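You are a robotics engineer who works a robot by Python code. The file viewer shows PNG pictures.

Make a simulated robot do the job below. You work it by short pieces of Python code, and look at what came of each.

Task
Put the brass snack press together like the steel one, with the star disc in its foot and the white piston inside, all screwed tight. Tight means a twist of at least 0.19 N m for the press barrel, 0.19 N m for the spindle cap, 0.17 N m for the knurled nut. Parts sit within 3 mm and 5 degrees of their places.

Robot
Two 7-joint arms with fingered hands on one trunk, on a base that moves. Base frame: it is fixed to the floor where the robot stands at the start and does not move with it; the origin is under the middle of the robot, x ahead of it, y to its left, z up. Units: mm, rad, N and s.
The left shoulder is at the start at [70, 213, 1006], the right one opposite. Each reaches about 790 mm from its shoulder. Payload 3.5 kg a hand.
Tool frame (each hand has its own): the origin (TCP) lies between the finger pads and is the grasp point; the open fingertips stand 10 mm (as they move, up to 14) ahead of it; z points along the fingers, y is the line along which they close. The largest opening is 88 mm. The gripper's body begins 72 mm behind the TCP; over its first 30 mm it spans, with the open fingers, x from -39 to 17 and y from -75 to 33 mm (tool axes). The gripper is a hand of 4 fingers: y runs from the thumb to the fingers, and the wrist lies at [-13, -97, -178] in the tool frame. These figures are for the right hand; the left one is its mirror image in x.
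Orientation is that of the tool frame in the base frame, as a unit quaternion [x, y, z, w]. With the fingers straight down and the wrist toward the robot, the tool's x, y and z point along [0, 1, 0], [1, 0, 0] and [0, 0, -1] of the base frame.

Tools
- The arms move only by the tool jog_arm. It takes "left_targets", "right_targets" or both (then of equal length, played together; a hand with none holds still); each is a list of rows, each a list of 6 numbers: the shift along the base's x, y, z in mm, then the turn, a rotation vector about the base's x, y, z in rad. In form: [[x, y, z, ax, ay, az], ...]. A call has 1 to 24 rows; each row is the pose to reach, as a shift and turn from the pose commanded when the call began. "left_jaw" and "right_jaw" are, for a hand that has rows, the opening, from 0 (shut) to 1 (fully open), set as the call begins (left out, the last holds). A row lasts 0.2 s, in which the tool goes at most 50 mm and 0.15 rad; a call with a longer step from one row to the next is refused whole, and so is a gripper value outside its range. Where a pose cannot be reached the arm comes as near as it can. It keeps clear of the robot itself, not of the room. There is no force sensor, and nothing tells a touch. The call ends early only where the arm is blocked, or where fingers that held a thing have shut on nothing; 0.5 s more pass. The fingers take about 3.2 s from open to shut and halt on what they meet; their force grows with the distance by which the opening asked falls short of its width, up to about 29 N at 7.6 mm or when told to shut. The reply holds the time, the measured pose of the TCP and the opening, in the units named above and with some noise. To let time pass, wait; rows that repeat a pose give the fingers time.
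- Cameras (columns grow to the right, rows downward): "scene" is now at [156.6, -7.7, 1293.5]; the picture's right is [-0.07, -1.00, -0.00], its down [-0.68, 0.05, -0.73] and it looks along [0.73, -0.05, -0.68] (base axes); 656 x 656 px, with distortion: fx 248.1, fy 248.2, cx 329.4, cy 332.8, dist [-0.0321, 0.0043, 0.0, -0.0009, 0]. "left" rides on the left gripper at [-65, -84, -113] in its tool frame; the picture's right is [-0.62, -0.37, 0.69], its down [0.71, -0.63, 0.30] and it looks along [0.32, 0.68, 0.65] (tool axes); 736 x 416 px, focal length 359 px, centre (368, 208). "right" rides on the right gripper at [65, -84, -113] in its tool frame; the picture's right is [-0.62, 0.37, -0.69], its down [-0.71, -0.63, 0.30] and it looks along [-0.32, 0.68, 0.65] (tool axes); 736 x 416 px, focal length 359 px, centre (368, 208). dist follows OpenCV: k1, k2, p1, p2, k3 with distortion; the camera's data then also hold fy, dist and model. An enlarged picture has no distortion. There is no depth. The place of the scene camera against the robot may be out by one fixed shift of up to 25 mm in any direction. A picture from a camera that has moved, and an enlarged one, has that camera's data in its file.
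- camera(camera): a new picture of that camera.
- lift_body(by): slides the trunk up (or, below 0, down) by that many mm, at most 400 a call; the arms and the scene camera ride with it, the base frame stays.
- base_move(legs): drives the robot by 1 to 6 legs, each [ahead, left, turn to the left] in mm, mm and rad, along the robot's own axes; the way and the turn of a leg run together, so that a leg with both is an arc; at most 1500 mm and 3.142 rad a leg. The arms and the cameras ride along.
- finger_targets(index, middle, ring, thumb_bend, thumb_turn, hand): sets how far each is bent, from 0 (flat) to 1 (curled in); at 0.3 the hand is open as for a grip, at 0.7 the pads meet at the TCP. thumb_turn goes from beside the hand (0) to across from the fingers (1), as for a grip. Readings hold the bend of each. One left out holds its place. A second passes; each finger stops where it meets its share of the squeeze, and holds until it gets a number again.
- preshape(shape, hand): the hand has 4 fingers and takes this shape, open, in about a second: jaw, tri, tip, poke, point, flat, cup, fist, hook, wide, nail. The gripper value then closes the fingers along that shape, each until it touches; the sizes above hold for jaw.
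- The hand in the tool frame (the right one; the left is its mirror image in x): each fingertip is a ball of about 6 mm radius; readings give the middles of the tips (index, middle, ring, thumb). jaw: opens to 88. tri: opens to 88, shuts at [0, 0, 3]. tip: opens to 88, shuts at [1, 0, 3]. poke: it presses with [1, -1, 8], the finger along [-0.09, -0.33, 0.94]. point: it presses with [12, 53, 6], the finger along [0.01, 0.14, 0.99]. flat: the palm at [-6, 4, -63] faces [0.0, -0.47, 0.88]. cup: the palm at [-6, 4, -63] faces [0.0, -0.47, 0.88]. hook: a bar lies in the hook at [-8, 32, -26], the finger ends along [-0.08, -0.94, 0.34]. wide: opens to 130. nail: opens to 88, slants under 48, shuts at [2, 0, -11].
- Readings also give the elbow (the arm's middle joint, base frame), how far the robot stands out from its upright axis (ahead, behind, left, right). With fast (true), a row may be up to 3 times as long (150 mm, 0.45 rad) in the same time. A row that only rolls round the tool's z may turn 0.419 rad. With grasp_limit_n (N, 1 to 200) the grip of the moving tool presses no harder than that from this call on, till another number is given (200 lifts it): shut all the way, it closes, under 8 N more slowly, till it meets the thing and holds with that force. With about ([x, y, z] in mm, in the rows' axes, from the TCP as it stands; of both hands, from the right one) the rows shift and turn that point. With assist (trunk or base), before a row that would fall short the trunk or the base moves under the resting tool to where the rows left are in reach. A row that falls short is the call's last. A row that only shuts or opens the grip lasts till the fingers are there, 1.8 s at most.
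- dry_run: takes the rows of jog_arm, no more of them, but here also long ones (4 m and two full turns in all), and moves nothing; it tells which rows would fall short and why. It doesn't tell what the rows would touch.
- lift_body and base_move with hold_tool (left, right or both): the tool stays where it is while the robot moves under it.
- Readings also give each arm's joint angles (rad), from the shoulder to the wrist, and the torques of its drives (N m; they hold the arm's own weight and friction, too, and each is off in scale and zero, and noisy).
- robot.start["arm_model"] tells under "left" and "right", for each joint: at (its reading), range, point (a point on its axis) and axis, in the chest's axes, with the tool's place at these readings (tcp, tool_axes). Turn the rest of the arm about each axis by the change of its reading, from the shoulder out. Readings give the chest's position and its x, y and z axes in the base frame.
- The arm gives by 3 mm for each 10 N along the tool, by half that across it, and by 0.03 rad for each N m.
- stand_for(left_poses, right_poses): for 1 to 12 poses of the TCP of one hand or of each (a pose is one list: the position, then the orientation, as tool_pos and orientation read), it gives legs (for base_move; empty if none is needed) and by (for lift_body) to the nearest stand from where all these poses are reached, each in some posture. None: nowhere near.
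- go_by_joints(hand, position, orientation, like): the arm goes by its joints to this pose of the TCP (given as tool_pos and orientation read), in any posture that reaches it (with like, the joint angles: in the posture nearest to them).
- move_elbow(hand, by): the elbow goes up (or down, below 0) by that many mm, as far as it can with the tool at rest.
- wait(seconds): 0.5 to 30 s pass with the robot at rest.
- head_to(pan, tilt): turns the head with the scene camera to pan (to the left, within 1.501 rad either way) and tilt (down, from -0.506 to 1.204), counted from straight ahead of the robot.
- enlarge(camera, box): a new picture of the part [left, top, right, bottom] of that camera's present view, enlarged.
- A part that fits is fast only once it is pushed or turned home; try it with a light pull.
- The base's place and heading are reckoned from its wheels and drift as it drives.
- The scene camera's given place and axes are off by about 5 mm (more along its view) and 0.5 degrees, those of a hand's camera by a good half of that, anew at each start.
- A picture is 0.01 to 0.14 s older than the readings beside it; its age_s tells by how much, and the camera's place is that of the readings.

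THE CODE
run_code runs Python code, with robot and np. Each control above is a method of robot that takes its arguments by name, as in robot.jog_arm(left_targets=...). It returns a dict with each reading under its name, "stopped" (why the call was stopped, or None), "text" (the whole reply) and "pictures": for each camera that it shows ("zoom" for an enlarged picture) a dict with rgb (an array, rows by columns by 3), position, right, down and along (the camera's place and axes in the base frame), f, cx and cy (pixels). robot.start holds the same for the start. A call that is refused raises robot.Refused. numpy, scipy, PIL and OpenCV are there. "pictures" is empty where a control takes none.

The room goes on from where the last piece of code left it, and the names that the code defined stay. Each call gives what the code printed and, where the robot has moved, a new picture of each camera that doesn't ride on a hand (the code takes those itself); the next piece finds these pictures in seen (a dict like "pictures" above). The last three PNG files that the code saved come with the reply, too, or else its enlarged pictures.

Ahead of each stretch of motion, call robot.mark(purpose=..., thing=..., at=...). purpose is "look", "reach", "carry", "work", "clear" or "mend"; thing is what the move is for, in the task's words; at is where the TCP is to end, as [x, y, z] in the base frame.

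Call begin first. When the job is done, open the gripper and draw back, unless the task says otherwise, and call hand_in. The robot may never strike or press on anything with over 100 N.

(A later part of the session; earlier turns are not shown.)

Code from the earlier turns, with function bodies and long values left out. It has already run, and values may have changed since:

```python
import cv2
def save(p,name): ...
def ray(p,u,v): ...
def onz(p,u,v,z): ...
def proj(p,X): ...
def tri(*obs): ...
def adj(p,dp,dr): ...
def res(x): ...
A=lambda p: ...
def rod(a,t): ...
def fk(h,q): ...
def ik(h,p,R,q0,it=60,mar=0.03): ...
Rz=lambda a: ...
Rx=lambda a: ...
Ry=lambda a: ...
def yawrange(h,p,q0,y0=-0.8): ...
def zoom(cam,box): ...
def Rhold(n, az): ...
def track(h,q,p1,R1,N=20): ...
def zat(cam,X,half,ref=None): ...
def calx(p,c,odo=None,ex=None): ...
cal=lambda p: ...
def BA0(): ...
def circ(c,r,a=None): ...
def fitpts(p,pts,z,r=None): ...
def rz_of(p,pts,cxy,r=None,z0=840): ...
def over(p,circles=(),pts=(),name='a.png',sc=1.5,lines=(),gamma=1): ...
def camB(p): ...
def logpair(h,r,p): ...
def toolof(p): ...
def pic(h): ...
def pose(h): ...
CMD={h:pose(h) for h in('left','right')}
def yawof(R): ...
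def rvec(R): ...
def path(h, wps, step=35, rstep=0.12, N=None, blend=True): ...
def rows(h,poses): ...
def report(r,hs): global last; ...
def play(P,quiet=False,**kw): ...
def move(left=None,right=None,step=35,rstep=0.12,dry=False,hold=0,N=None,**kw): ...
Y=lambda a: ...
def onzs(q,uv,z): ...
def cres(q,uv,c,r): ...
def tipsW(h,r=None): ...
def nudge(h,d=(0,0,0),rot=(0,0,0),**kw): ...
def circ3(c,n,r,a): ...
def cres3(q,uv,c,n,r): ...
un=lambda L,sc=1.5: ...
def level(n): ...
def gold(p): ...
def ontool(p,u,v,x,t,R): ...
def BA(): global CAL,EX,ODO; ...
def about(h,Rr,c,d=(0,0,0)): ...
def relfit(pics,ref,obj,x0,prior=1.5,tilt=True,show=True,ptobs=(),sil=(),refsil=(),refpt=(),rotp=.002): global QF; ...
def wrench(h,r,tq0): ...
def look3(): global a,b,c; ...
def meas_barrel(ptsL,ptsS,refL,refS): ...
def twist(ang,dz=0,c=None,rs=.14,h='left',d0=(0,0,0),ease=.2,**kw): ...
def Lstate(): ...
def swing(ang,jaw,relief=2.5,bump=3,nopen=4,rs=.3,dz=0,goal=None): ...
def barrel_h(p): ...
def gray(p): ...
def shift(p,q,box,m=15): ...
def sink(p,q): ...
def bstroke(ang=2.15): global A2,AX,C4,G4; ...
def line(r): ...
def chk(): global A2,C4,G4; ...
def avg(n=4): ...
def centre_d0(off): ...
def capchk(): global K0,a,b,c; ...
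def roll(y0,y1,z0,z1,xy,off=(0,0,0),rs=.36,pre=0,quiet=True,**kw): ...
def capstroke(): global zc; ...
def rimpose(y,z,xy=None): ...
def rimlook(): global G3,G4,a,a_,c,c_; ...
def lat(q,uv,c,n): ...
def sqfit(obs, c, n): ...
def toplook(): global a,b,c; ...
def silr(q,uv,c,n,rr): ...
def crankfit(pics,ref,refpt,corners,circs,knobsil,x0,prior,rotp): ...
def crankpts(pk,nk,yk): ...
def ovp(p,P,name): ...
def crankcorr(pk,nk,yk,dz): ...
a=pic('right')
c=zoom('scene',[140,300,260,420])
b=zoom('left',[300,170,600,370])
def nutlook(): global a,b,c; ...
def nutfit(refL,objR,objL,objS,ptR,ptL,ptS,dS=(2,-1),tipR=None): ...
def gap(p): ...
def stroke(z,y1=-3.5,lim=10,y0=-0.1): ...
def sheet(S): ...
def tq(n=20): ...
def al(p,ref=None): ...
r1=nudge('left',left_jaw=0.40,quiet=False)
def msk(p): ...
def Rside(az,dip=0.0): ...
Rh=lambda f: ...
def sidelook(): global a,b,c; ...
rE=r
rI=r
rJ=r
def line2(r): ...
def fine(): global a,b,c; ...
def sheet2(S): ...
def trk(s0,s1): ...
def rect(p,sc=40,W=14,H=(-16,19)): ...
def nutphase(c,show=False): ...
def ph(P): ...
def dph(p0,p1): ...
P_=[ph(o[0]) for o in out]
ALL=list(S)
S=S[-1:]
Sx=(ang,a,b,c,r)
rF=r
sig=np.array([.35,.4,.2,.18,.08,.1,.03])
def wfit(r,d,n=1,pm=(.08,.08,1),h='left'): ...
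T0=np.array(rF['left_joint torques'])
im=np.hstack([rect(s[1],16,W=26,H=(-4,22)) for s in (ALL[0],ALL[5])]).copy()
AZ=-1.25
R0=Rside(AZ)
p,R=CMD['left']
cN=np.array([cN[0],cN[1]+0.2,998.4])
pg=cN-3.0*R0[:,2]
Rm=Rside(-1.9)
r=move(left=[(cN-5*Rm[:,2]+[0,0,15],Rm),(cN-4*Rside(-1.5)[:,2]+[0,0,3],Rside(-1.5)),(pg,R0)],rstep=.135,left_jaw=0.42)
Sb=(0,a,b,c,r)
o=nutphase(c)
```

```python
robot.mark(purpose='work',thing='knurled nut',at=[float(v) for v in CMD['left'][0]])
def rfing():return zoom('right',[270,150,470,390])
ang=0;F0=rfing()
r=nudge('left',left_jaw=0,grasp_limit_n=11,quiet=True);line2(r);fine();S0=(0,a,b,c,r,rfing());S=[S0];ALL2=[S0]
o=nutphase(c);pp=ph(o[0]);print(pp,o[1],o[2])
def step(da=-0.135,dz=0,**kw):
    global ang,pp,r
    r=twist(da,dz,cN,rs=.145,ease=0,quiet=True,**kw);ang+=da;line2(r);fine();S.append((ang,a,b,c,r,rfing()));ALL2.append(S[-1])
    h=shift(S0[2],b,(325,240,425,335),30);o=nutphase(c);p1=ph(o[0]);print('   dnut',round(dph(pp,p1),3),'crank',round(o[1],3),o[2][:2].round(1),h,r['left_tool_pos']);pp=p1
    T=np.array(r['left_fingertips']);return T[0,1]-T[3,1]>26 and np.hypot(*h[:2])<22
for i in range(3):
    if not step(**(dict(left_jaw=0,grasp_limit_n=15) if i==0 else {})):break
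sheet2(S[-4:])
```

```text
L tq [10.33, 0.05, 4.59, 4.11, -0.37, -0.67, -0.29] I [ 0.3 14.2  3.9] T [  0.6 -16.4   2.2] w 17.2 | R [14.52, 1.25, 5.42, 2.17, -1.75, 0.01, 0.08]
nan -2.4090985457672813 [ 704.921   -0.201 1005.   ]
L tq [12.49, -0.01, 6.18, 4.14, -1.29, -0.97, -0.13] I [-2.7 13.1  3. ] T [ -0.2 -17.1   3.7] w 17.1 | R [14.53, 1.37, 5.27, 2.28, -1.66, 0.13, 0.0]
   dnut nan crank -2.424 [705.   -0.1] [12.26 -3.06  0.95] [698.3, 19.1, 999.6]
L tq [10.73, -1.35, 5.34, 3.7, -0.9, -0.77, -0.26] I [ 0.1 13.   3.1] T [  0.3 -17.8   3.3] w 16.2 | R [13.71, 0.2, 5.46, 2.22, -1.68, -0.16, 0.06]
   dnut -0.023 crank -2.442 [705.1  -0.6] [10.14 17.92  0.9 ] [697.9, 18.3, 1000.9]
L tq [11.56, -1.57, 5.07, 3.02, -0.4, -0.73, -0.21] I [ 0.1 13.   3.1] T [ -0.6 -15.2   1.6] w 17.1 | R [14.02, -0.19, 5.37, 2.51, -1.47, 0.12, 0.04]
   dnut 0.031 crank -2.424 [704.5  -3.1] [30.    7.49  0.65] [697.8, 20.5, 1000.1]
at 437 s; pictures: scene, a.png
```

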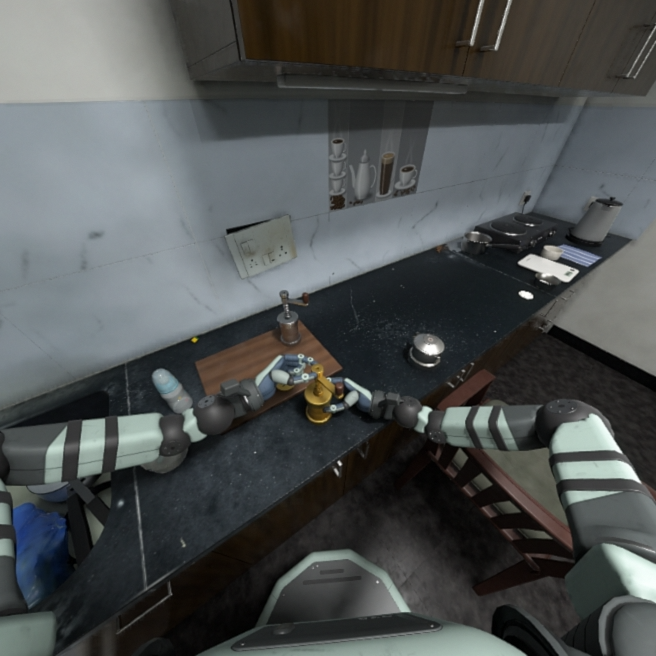

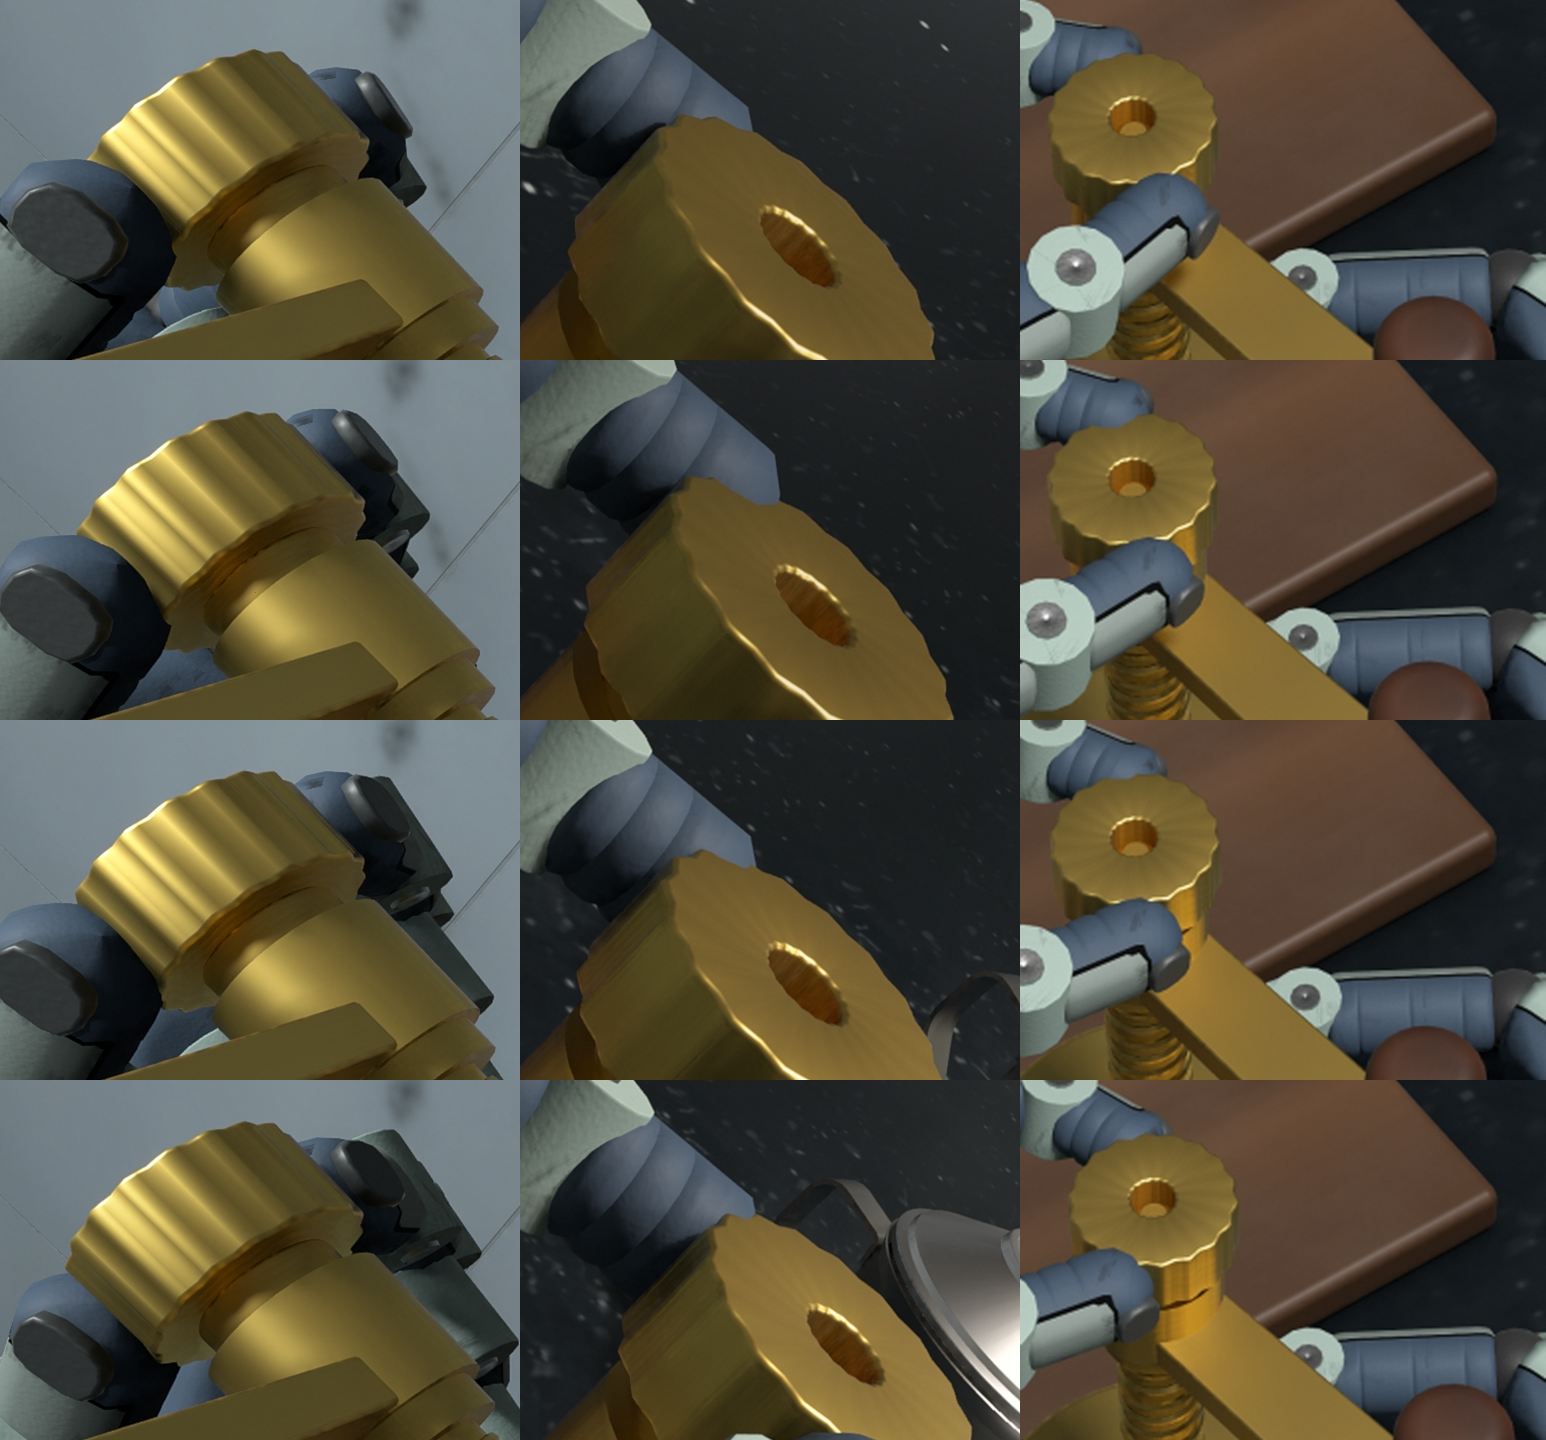

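```python
out2=[nutphase(s[3]) for s in [ALL[5],Sb]+ALL2]
save(np.ascontiguousarray(np.vstack([cv2.resize(o[0],None,fx=3,fy=2,interpolation=cv2.INTER_CUBIC) for o in out2])),'d.png')
print([(round(ph(o[0]),3),round(o[1],3)) for o in out2])
save(np.hstack([F0['rgb'],ALL2[2][5]['rgb']]),'e.png');print(F0['rgb'].shape,F0['f'])
print(rE['right_joint torques'],rE['left_joint torques'],rI['right_joint torques'],rI['left_joint torques'])
print(wfit(rE,np.array(rE['left_joint torques'])-np.array(rI['left_joint torques']),pm=(.1,.1,.1)))
for s in ALL2:print(s[4]['left_fingertips'],s[4]['left_bend'])
```

```text
[(np.float64(0.032), np.float64(-2.431)), (np.float64(0.075), np.float64(-2.409)), (np.float64(nan), np.float64(-2.409)), (np.float64(0.044), np.float64(-2.424)), (np.float64(0.021), np.float64(-2.442)), (np.float64(0.051), np.float64(-2.424))]
(416, 736, 3) 621.5
[12.75, 3.93, 3.17, -0.07, -0.82, 0.59, -0.02] [10.78, 1.78, 5.02, 3.35, -1.12, -0.26, -0.13] [13.61, -0.2, 4.77, 2.82, -1.36, -0.24, -0.07] [10.62, 0.63, 5.16, 3.22, -0.84, -0.38, -0.22]
(array([-1.95,  3.46,  0.4 , -0.03,  0.04, -0.  ]), array([1.12, 1.34, 0.47, 0.07, 0.08, 0.1 ]))
[[0.3, 14.2, 3.9], [7.4, -2.7, -43.7], [21.2, -6.4, -49.6], [0.6, -16.4, 2.2]] [0.62, 0.97, 0.98, 0.61, 1.0]
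[[-2.7, 13.1, 3.0], [7.0, -1.7, -47.8], [20.6, -4.9, -53.5], [-0.2, -17.1, 3.7]] [0.63, 1.0, 1.0, 0.61, 1.0]
[[0.1, 13.0, 3.1], [6.5, -2.8, -48.9], [21.5, -3.9, -55.2], [0.3, -17.8, 3.3]] [0.63, 1.0, 1.0, 0.61, 1.0]
[[0.1, 13.0, 3.1], [6.5, -2.8, -48.9], [21.5, -3.9, -55.2], [-0.6, -15.2, 1.6]] [0.64, 1.0, 1.0, 0.61, 1.0]
at 437 s; pictures: d.png, e.png
```

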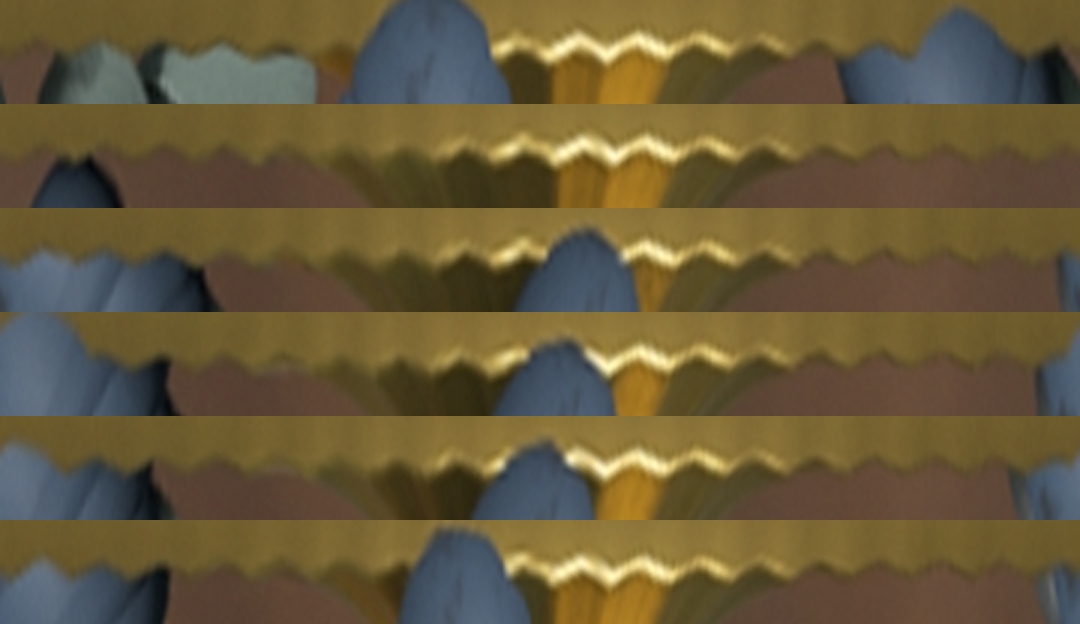

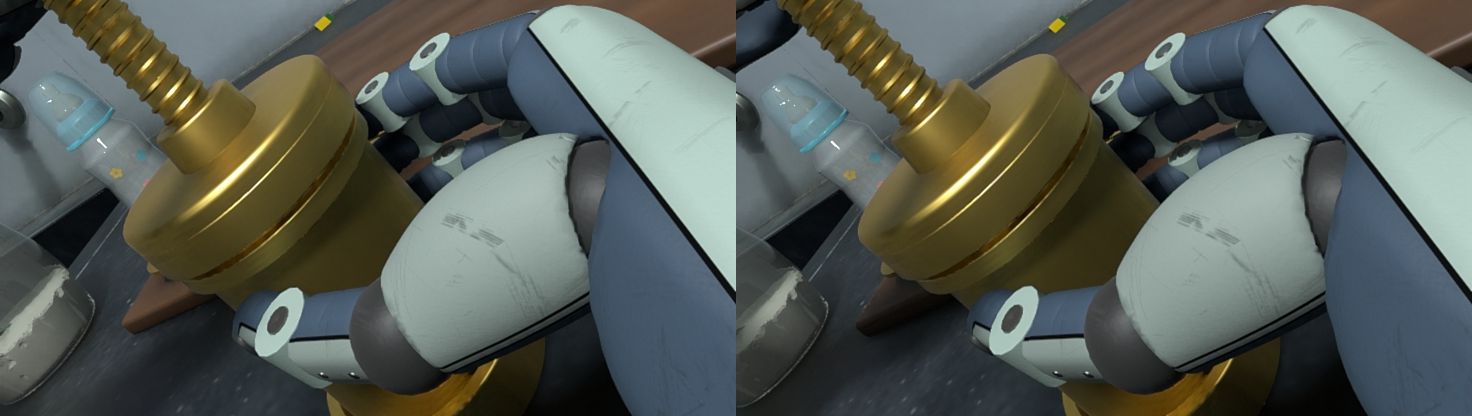

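```python
bx={'thumbDIP':(255,290,305,355),'thumbtip':(232,300,262,350),'idxDIP':(358,70,392,110),'idxPIP':(415,32,452,75),'ringDIP':(432,140,470,172),'bg':(305,8,340,36),'bg2':(40,80,120,190),'cap':(125,120,200,270),'palm':(560,10,730,200)}
for s in ALL2:
    print({k:tuple(shift(F0,s[5],v,6)[:2]) for k,v in bx.items()}.__repr__().replace('np.float64',''))
q=F0;pR,RR=pose('right')
for nm,X in (('thumb',[0,-35,-10]),('idx',[5,35,-10])):
    X=pR+RR@np.array(X);print(nm,[(proj(q,X+RR[:,i])-proj(q,X))[0].round(2) for i in range(3)])
```

```text
{'thumbDIP': ((-1.39), (-1.35)), 'thumbtip': ((-1.49), (-1.19)), 'idxDIP': ((-0.26), (-0.23)), 'idxPIP': ((-0.21), (-0.19)), 'ringDIP': ((-0.06), (-0.05)), 'bg': ((0.25), (0.09)), 'bg2': ((0.18), (-0.14)), 'cap': ((-0.26), (-0.92)), 'palm': ((0.05), (-0.01))}
{'thumbDIP': ((-1.63), (-1.06)), 'thumbtip': ((-1.77), (-1.21)), 'idxDIP': ((-0.54), (0.19)), 'idxPIP': ((-0.42), (-0.3)), 'ringDIP': ((-0.09), (-0.05)), 'bg': ((-0.4), (0.66)), 'bg2': ((-0.57), (0.58)), 'cap': ((-1.66), (-0.05)), 'palm': ((0.05), (-0.01))}
{'thumbDIP': ((-1.8), (-1.32)), 'thumbtip': ((-1.89), (-1.25)), 'idxDIP': ((-0.8), (-0.0)), 'idxPIP': ((-0.66), (0.11)), 'ringDIP': ((-0.05), (0.05)), 'bg': ((-2.04), (2.01)), 'bg2': ((-2.35), (2.04)), 'cap': ((-1.86), (0.26)), 'palm': ((0.05), (-0.03))}
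{'thumbDIP': ((-1.4), (-1.03)), 'thumbtip': ((-1.9), (-0.23)), 'idxDIP': ((-1.03), (-0.09)), 'idxPIP': ((-0.86), (0.03)), 'ringDIP': ((-0.05), (0.11)), 'bg': ((0.27), (1.08)), 'bg2': ((0.5), (0.6)), 'cap': ((-0.66), (0.34)), 'palm': ((0.05), (-0.0))}
thumb [array([-3.42, -3.04]), array([ 2.27, -4.69]), array([-3.23,  0.22])]
idx [array([-2.26, -2.68]), array([ 1.22, -2.36]), array([-2.74,  1.14])]
at 437 s; pictures: none, as the robot has not moved
```

```python
r=nudge('left',left_jaw=0.40,quiet=True);line2(r);print(r['left_bend'],r['left_fingertips'])
fine();Sc=(0,a,b,c,r,rfing());o=nutphase(c);print(ph(o[0]),o[1],o[2])
a=zoom('right',[20,0,280,147]);b=zoom('left',[260,160,500,296]);c=zoom('scene',[284,340,336,392])
save(np.vstack([a['rgb'],b['rgb']]),'a.png');save(c,'c.png')
```

```text
L tq [12.05, 0.24, 5.76, 2.1, -1.15, -0.14, -0.2] I [-1.1 24.2  3.3] T [ -0.3 -24.    1.9] w 36.5 | R [14.12, 1.36, 5.66, 2.48, -1.85, -0.18, 0.04]
[0.54, 0.93, 0.95, 0.53, 1.0] [[-1.1, 24.2, 3.3], [8.3, -3.0, -40.5], [21.3, -6.0, -47.2], [-0.3, -24.0, 1.9]]
0.059737021379618546 -2.4149848253380566 [ 705.249   -0.185 1005.   ]
at 439 s; pictures: scene, a.png, c.png
```

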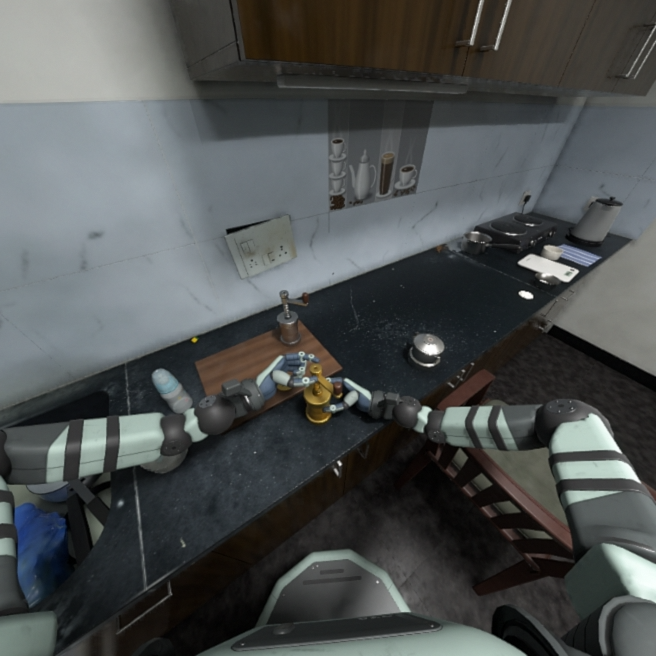

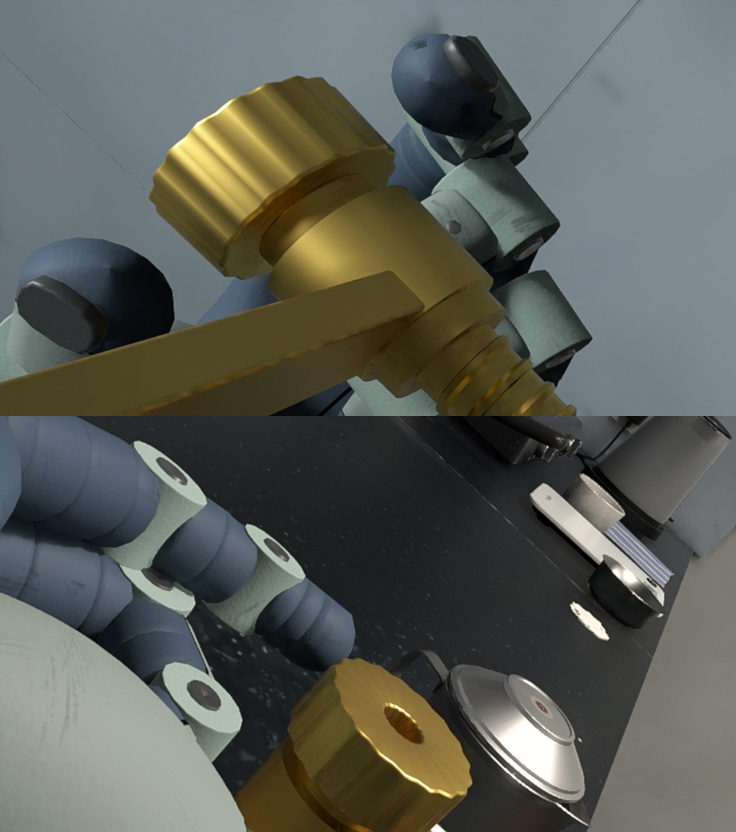

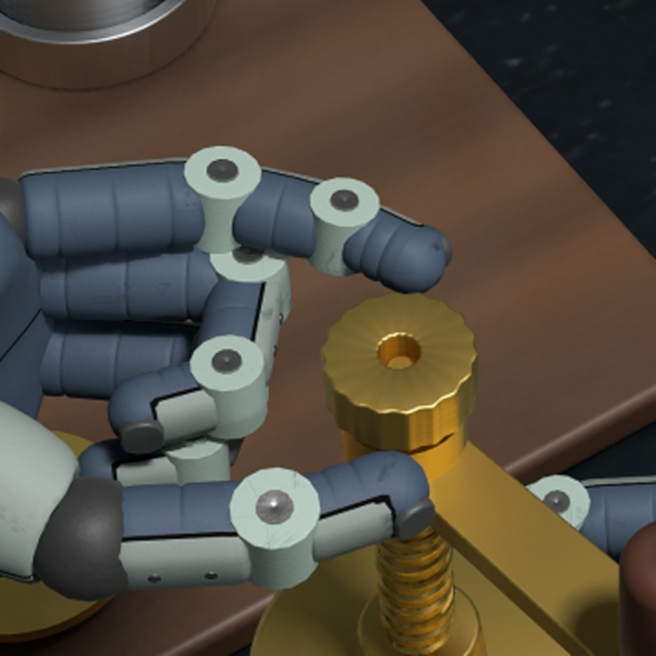

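```python
t_,R_=pose('left');R_=CMD['left'][1]
B_,C_=cal(b),cal(c)
pts={'midDIP':((204,694),(227,360)),'midPIP':((158,579),(249,256)),'idxDIP':((277,549),(344,200)),'idxPIP':((172,469),(222,169)),'idxTip':((320,638),(413,259)),'nutTop':((403,722),(399,350))}
G={}
for k,(pb,pc) in pts.items():
    X,e=tri((B_,pb[0],pb[1]-416),(C_,*pc));G[k]=X;print(k,((X-t_)@R_).round(1),e,X.round(1))
print(t_,CMD['left'][0],cN)
```

```text
midDIP [  1.7   2.9 -26.6] [0.1, 0.1] [703.8  43.4 998. ]
midPIP [  2.5  26.3 -25.4] [0.3, 0.3] [727.   40.2 997.1]
idxDIP [-7.4 30.2 -8.8] [0.2, 0.2] [ 729.5   23.4 1007.1]
idxPIP [-10.4  34.2 -29.7] [0.1, 0.1] [ 735.2   43.9 1010.1]
idxTip [-0.2 23.   3.1] [0.2, 0.2] [721.3  12.1 999.9]
nutTop [-5.8 -0.5  2.4] [0.2, 0.2] [ 698.    14.8 1005.4]
[698.675  17.142 999.67 ] [696.593  17.663 998.4  ] [696.341  14.674 998.4  ]
at 439 s; pictures: none, as the robot has not moved
```

```python
cN=CMD['left'][0]+CMD['left'][1]@np.array([-0.9,0.3,2.5]);print(cN)
AZ=-1.4;R0=Rside(AZ,0.2);pg=cN-R0@np.array([1.25,1.5,-4.2])
robot.mark(purpose='reach',thing='knurled nut',at=[float(v) for v in pg])
move(left=[(pg,R0)]+[(cN+Rz(-t)@(pg-cN),Rz(-t)@R0) for t in (.5,1.0)],dry=True)
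r=robot.finger_targets(middle=0.88,hand='left');print(r['left_bend'],r['left_fingertips'])
b=zoom('left',[260,160,500,296]);c=zoom('scene',[284,340,336,392]);save(b,'a.png');save(c,'c.png')
```

```text
[696.682  15.147 999.3  ]
13 every row is in reach
left fingertips at the last pose, as now bent (base frame): [[707.0, -6.0, 1000.0], [721.0, 44.0, 1001.0], [726.0, 52.0, 990.0], [675.0, 30.0, 1001.0]]
[0.54, 0.91, 0.95, 0.53, 1.0] [[-1.1, 24.2, 3.3], [7.9, -9.6, -35.3], [21.3, -6.0, -47.2], [-0.3, -24.0, 1.9]]
at 440 s; pictures: scene, a.png, c.png
```

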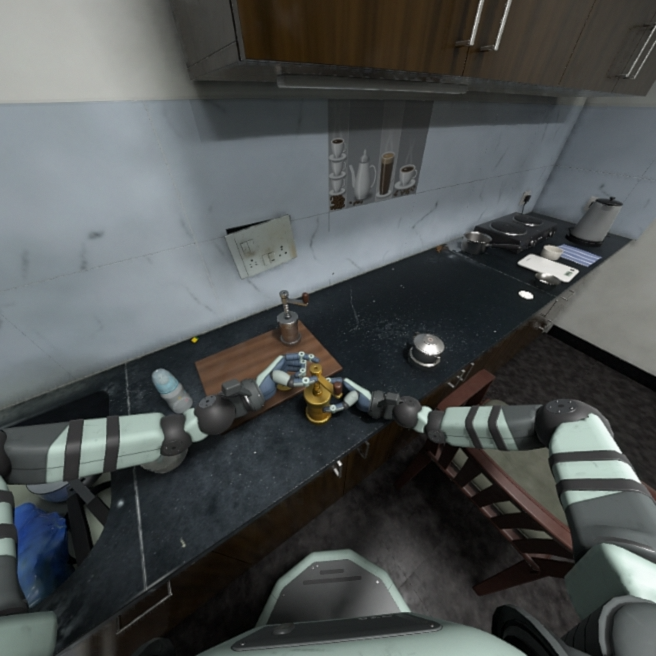

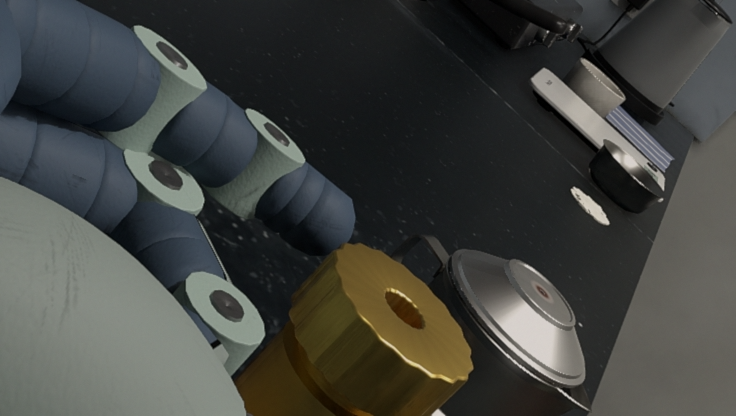

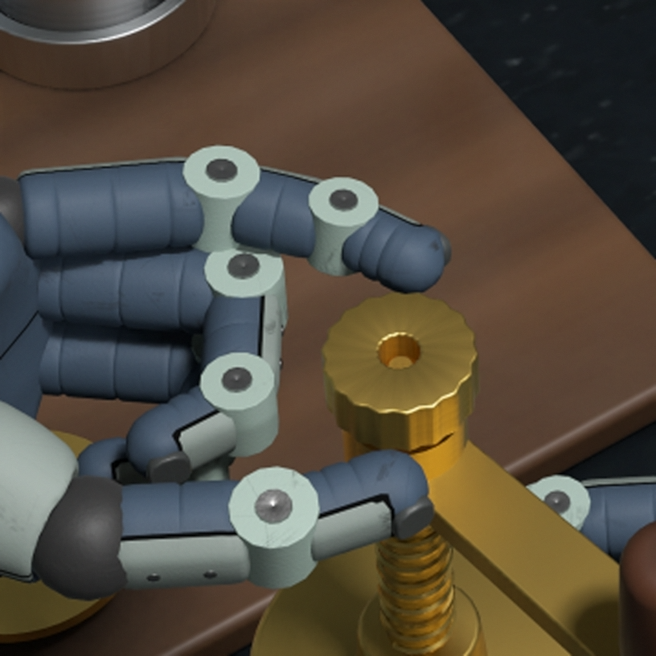

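```python
t_,_=pose('left');B_,C_=cal(b),cal(c)
pts={'midDIP':((227,305),(237,378)),'midPIP':((166,175),(243,264)),'idxTip':((320,225),(413,259)),'nutTop':((405,308),(399,350))}
for k,(pb,pc) in pts.items():
    X,e=tri((B_,*pb),(C_,*pc));G[k]=X;print(k,((X-t_)@R_).round(1),e,X.round(1))
print((G['midDIP']-G['nutTop'])@R_)
a=zoom('right',[20,0,280,147]);save(a,'a.png')
print(robot.dry_run(left_targets=[[0,0,0,0,0,0]]))
```

```text
midDIP [  1.7  -1.  -24.4] [0.0, 0.0] [699.8  41.7 998. ]
midPIP [  1.6  23.2 -25.8] [0.1, 0.1] [724.   41.  998.1]
idxTip [ 0.  23.   3.3] [0.4, 0.4] [721.3  12.  999.6]
nutTop [-5.9 -0.7  2.6] [0.0, 0.0] [ 697.8   14.8 1005.5]
[  7.526  -0.264 -26.936]
{'stopped': None, 'text': 'every row is in reach\nleft fingertips at the last pose, as now bent (base frame): [[721.0, 13.0, 1000.0], [690.0, 55.0, 992.0], [695.0, 66.0, 979.0], [673.0, 18.0, 1000.0]]', 'every row is in reach': '', 'left fingertips at the last pose, as now bent (base frame)': [[721.0, 13.0, 1000.0], [690.0, 55.0, 992.0], [695.0, 66.0, 979.0], [673.0, 18.0, 1000.0]], 'pictures': {}}
at 440 s; pictures: scene, a.png
```

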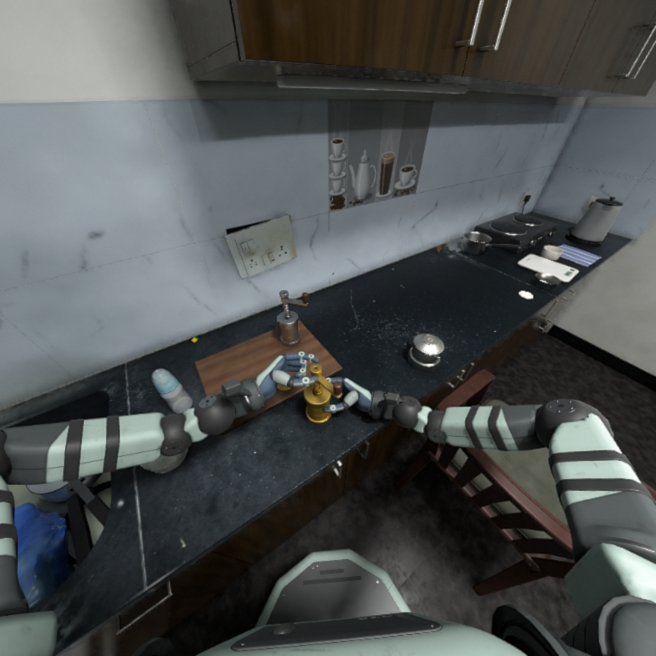

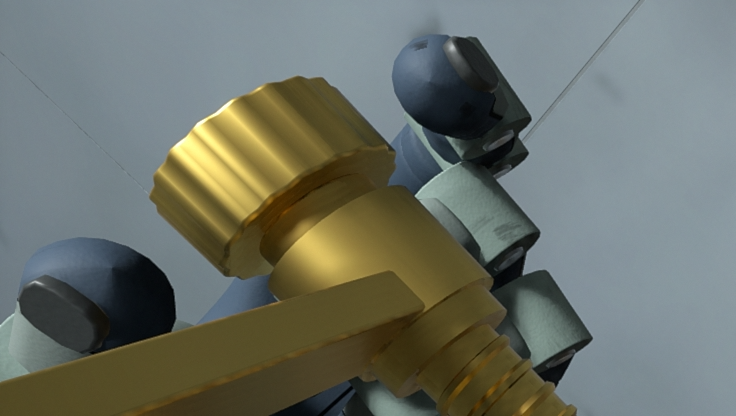

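```python
R0=Rside(AZ,0.22);pg=cN-R0@np.array([1.4,0.5,-6.8])
robot.mark(purpose='reach',thing='knurled nut',at=[float(v) for v in pg])
r=move(left=[(pg,R0)],grasp_limit_n=14);line2(r);print(r['left_bend'],r['left_fingertips']);rB=r
fine();Sd=(0,a,b,c,r,rfing());o=nutphase(c);print(ph(o[0]),o[1],o[2])
def wide():
    global a,b,c
    a=zoom('right',[20,0,280,147]);b=zoom('left',[260,180,500,316]);c=zoom('scene',[290,342,342,394])
    save(np.vstack([a['rgb'],b['rgb']]),'a.png');save(c,'c.png')
    im=rect(a,16,W=30,H=(-10,22)).copy()
    for v in range(0,im.shape[0],32):im[v,::9]=(255,0,0)
    save(im,'d.png')
wide()
```

```text
["left joints allow a turn about the tool's z of: [3.665, -3.84]"]
left t 441.3 pos [ 698.     9.2 1001.8] err [0.7 0.9 2.6] [-0.003 -0.005  0.004] yaw 0.175 w 32.5
   tips [[-1.1, 24.2, 3.3], [8.1, -11.9, -27.8], [21.3, -6.0, -47.2], [-0.3, -24.0, 1.9]] bend [0.54, 0.88, 0.95, 0.53, 1.0]
   q [1.705, 0.899, 0.979, 2.288, -0.389, 0.588, -0.321] tq [11.94, -1.9, 6.01, 1.96, -1.03, -0.41, -0.15]
L tq [11.94, -1.9, 6.01, 1.96, -1.03, -0.41, -0.15] I [-1.1 24.2  3.3] T [ -0.3 -24.    1.9] w 32.5 | R [14.34, 0.22, 5.63, 2.68, -1.6, -0.38, 0.04]
[0.54, 0.88, 0.95, 0.53, 1.0] [[-1.1, 24.2, 3.3], [8.1, -11.9, -27.8], [21.3, -6.0, -47.2], [-0.3, -24.0, 1.9]]
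0.0572699525525912 -2.411689869219286 [ 706.585   -2.303 1005.   ]
at 441 s; pictures: scene, a.png, c.png, d.png
```

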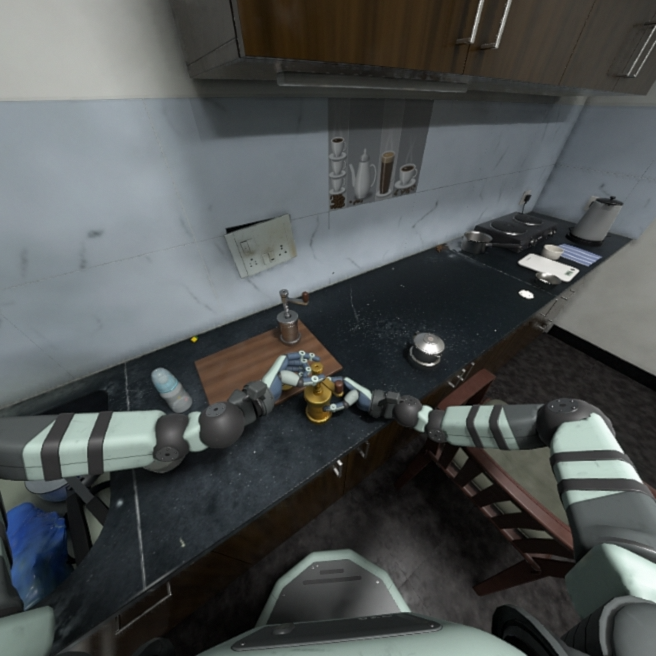

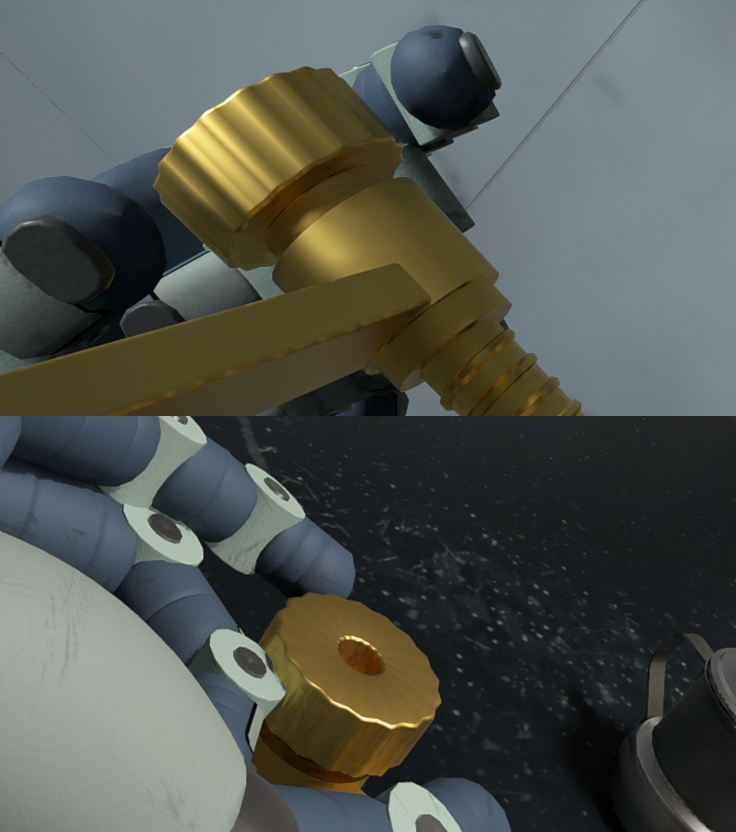

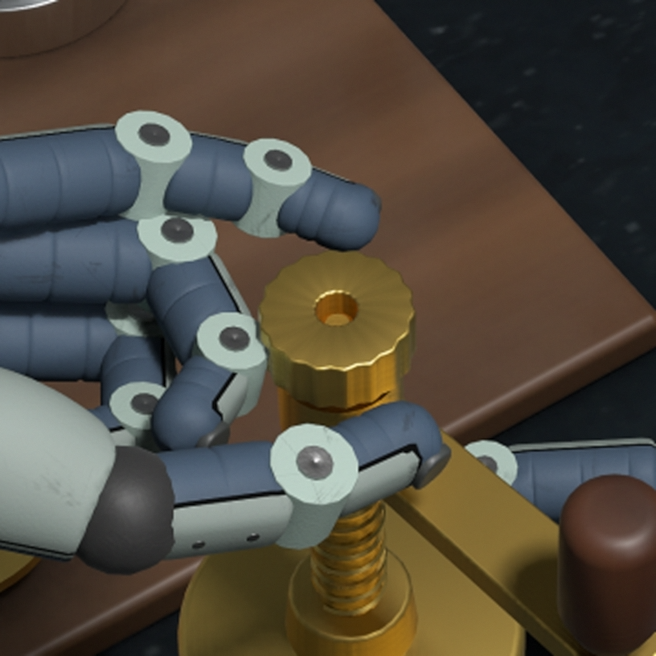

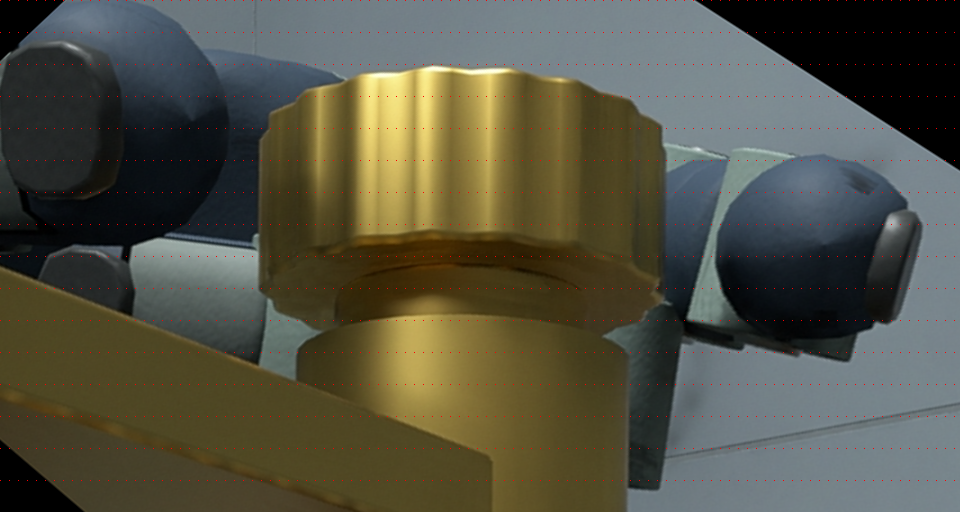

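```python
t_,_=pose('left');B_,C_=cal(b),cal(c);R_=CMD['left'][1]
pts={'midDIP':((250,662-416),(234,338)),'midPIP':((165,528-416),(177,229)),'idxTip':((320,574-416),(348,216)),'nutTop':((361,654-416),(336,307))}
for k,(pb,pc) in pts.items():
    X,e=tri((B_,*pb),(C_,*pc));G[k]=X;print(k,((X-t_)@R_).round(1),e,X.round(1))
print(G['midDIP']-G['nutTop'],G['idxTip']-G['nutTop'])
r=robot.finger_targets(index=0.585,thumb_bend=0.59,hand='left');line2(r);print(r['left_bend'],r['left_fingertips'])
wide()
```

```text
midDIP [  1.3  -0.5 -20.6] [0.1, 0.1] [ 694.1   29.2 1005. ]
midPIP [  1.5  23.5 -26. ] [0.2, 0.2] [ 716.8   38.5 1006. ]
idxTip [-0.6 23.2  2.9] [0.2, 0.2] [ 721.4   10.2 1001.7]
nutTop [-4.4  0.3 -4.6] [0.1, 0.1] [ 697.8   12.7 1007.1]
[-3.686 16.543 -2.048] [23.637 -2.428 -5.344]
L tq [11.54, -1.15, 5.43, 2.4, -0.65, -0.18, -0.19] I [-4.4 18.1  3.4] T [ -1.1 -18.9   1.9] w 23.8 | R [13.89, -0.18, 5.3, 2.85, -1.53, -0.42, 0.07]
[0.58, 0.87, 0.95, 0.57, 1.0] [[-4.4, 18.1, 3.4], [8.1, -11.9, -27.8], [21.3, -6.0, -47.2], [-1.1, -18.9, 1.9]]
at 442 s; pictures: scene, a.png, c.png, d.png
```

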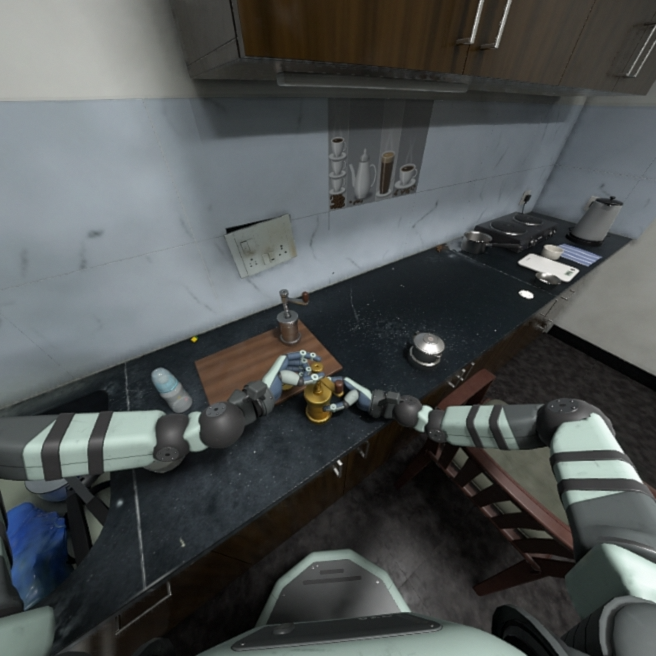

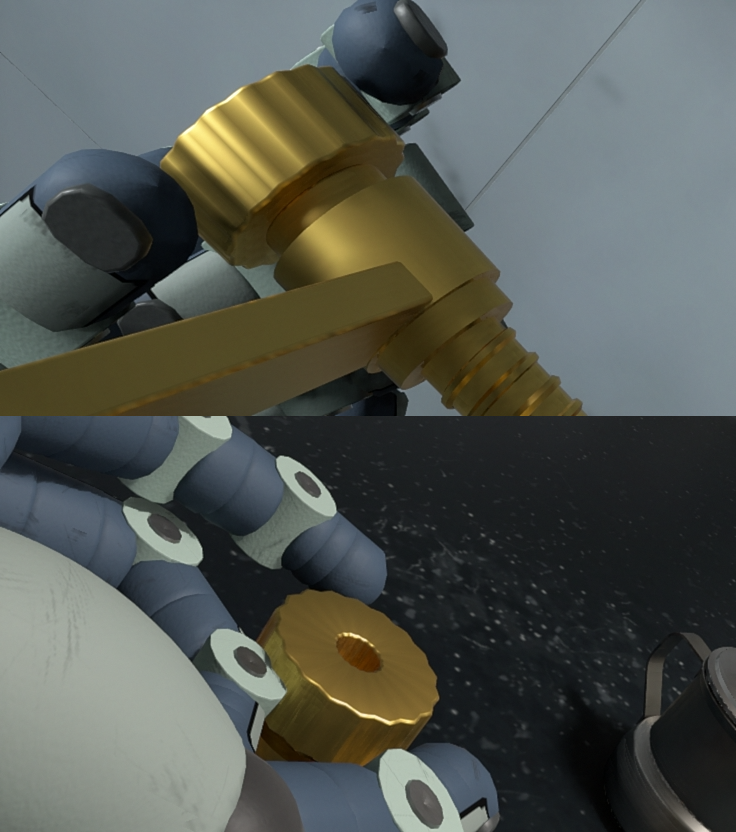

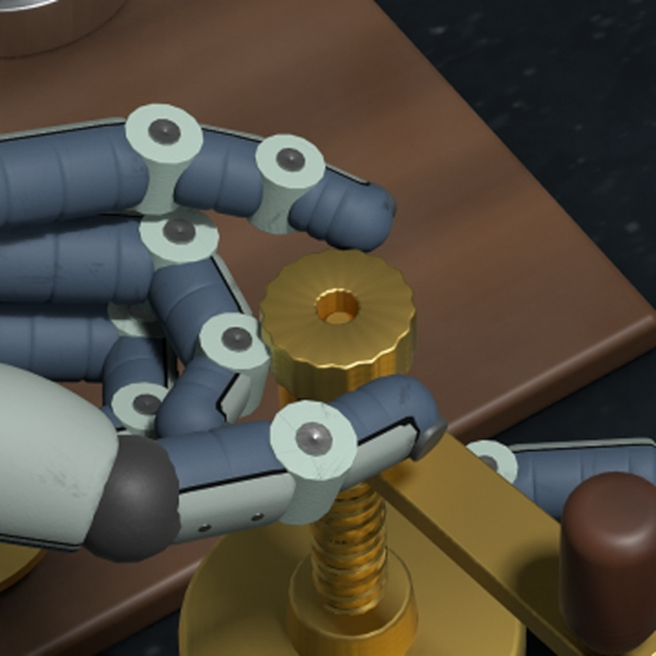

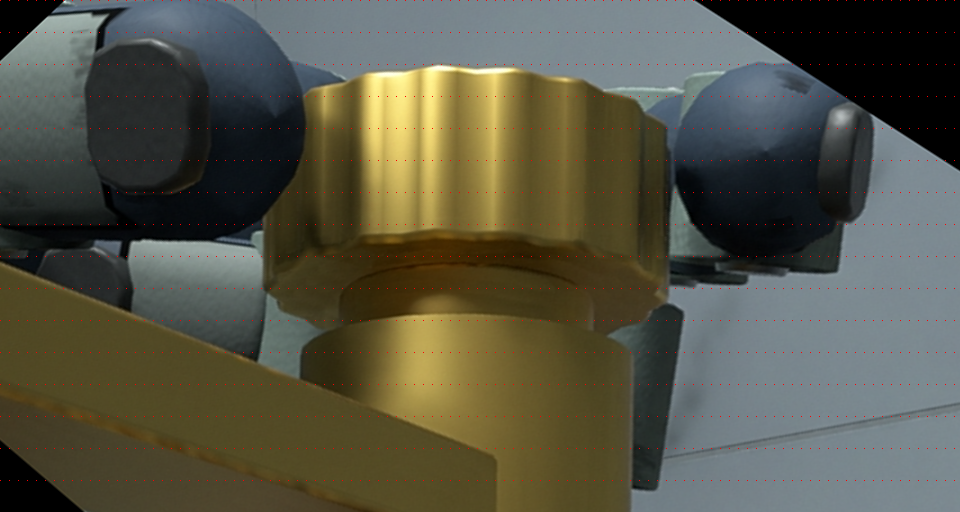

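```python
I_,T_,M_=np.array([-5.2,15,1.5]),np.array([-0.5,-14.5,1.]),np.array([8-1.9,0.5,-20.6])
n_=np.cross(I_-M_,T_-M_);n_/=np.linalg.norm(n_);n_*=-np.sign(n_[0])
zz=np.array([0,0,1.])-n_[2]*n_;zz/=np.linalg.norm(zz);Ft=np.c_[-n_,np.cross(zz,-n_),zz]
AZ=-1.4;R0=Rside(AZ)@Ft.T
kT=M_+17.3*zz+0.7*n_;print(n_,kT)
cN=np.array([696.7,15.1,998.7]);pg=cN-R0@kT;print(pg,CMD['left'][0],rvec(R0@CMD['left'][1].T))
move(left=[(pg,R0)]+[(cN+Rz(-t)@(pg-cN),Rz(-t)@R0) for t in (.5,1.0)],dry=True)
robot.mark(purpose='reach',thing='knurled nut',at=[float(v) for v in pg])
r=move(left=[(pg,R0)]);line2(r);print(r['left_bend'],r['left_fingertips']);rB=r
fine();Sd=(0,a,b,c,r,rfing());o=nutphase(c);print(ph(o[0]),o[1],o[2])
wide()
```

```text
[-0.916 -0.14  -0.377] [-0.984 -0.579 -4.838]
[697.812  11.149 995.896] [697.369   8.221 999.182] [0.139 0.171 0.045]
12 every row is in reach
left fingertips at the last pose, as now bent (base frame): [[705.0, -4.0, 998.0], [706.0, 41.0, 1002.0], [726.0, 54.0, 996.0], [679.0, 24.0, 1000.0]]
["left joints allow a turn about the tool's z of: [4.014, -3.665]"]
left t 443.6 pos [697.1  10.6 998.4] err [-0.7 -0.6  2.5] [-0.005 -0.003 -0.002] yaw 0.225 w 23.8
   tips [[-4.4, 18.1, 3.4], [8.1, -11.9, -27.8], [21.3, -6.0, -47.2], [-1.1, -18.9, 1.9]] bend [0.58, 0.88, 0.95, 0.57, 1.0]
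   q [1.958, 0.841, 0.983, 2.314, 0.099, 0.635, 0.175] tq [11.92, -1.93, 5.53, 0.75, -0.81, 0.13, -0.17]
L tq [11.92, -1.93, 5.53, 0.75, -0.81, 0.13, -0.17] I [-4.4 18.1  3.4] T [ -1.1 -18.9   1.9] w 23.8 | R [14.57, 0.83, 5.23, 2.63, -1.79, -0.26, 0.07]
[0.58, 0.88, 0.95, 0.57, 1.0] [[-4.4, 18.1, 3.4], [8.1, -11.9, -27.8], [21.3, -6.0, -47.2], [-1.1, -18.9, 1.9]]
0.06764043386057368 -2.4101602114275003 [ 705.258   -0.216 1005.   ]
at 444 s; pictures: scene, a.png, c.png, d.png
```

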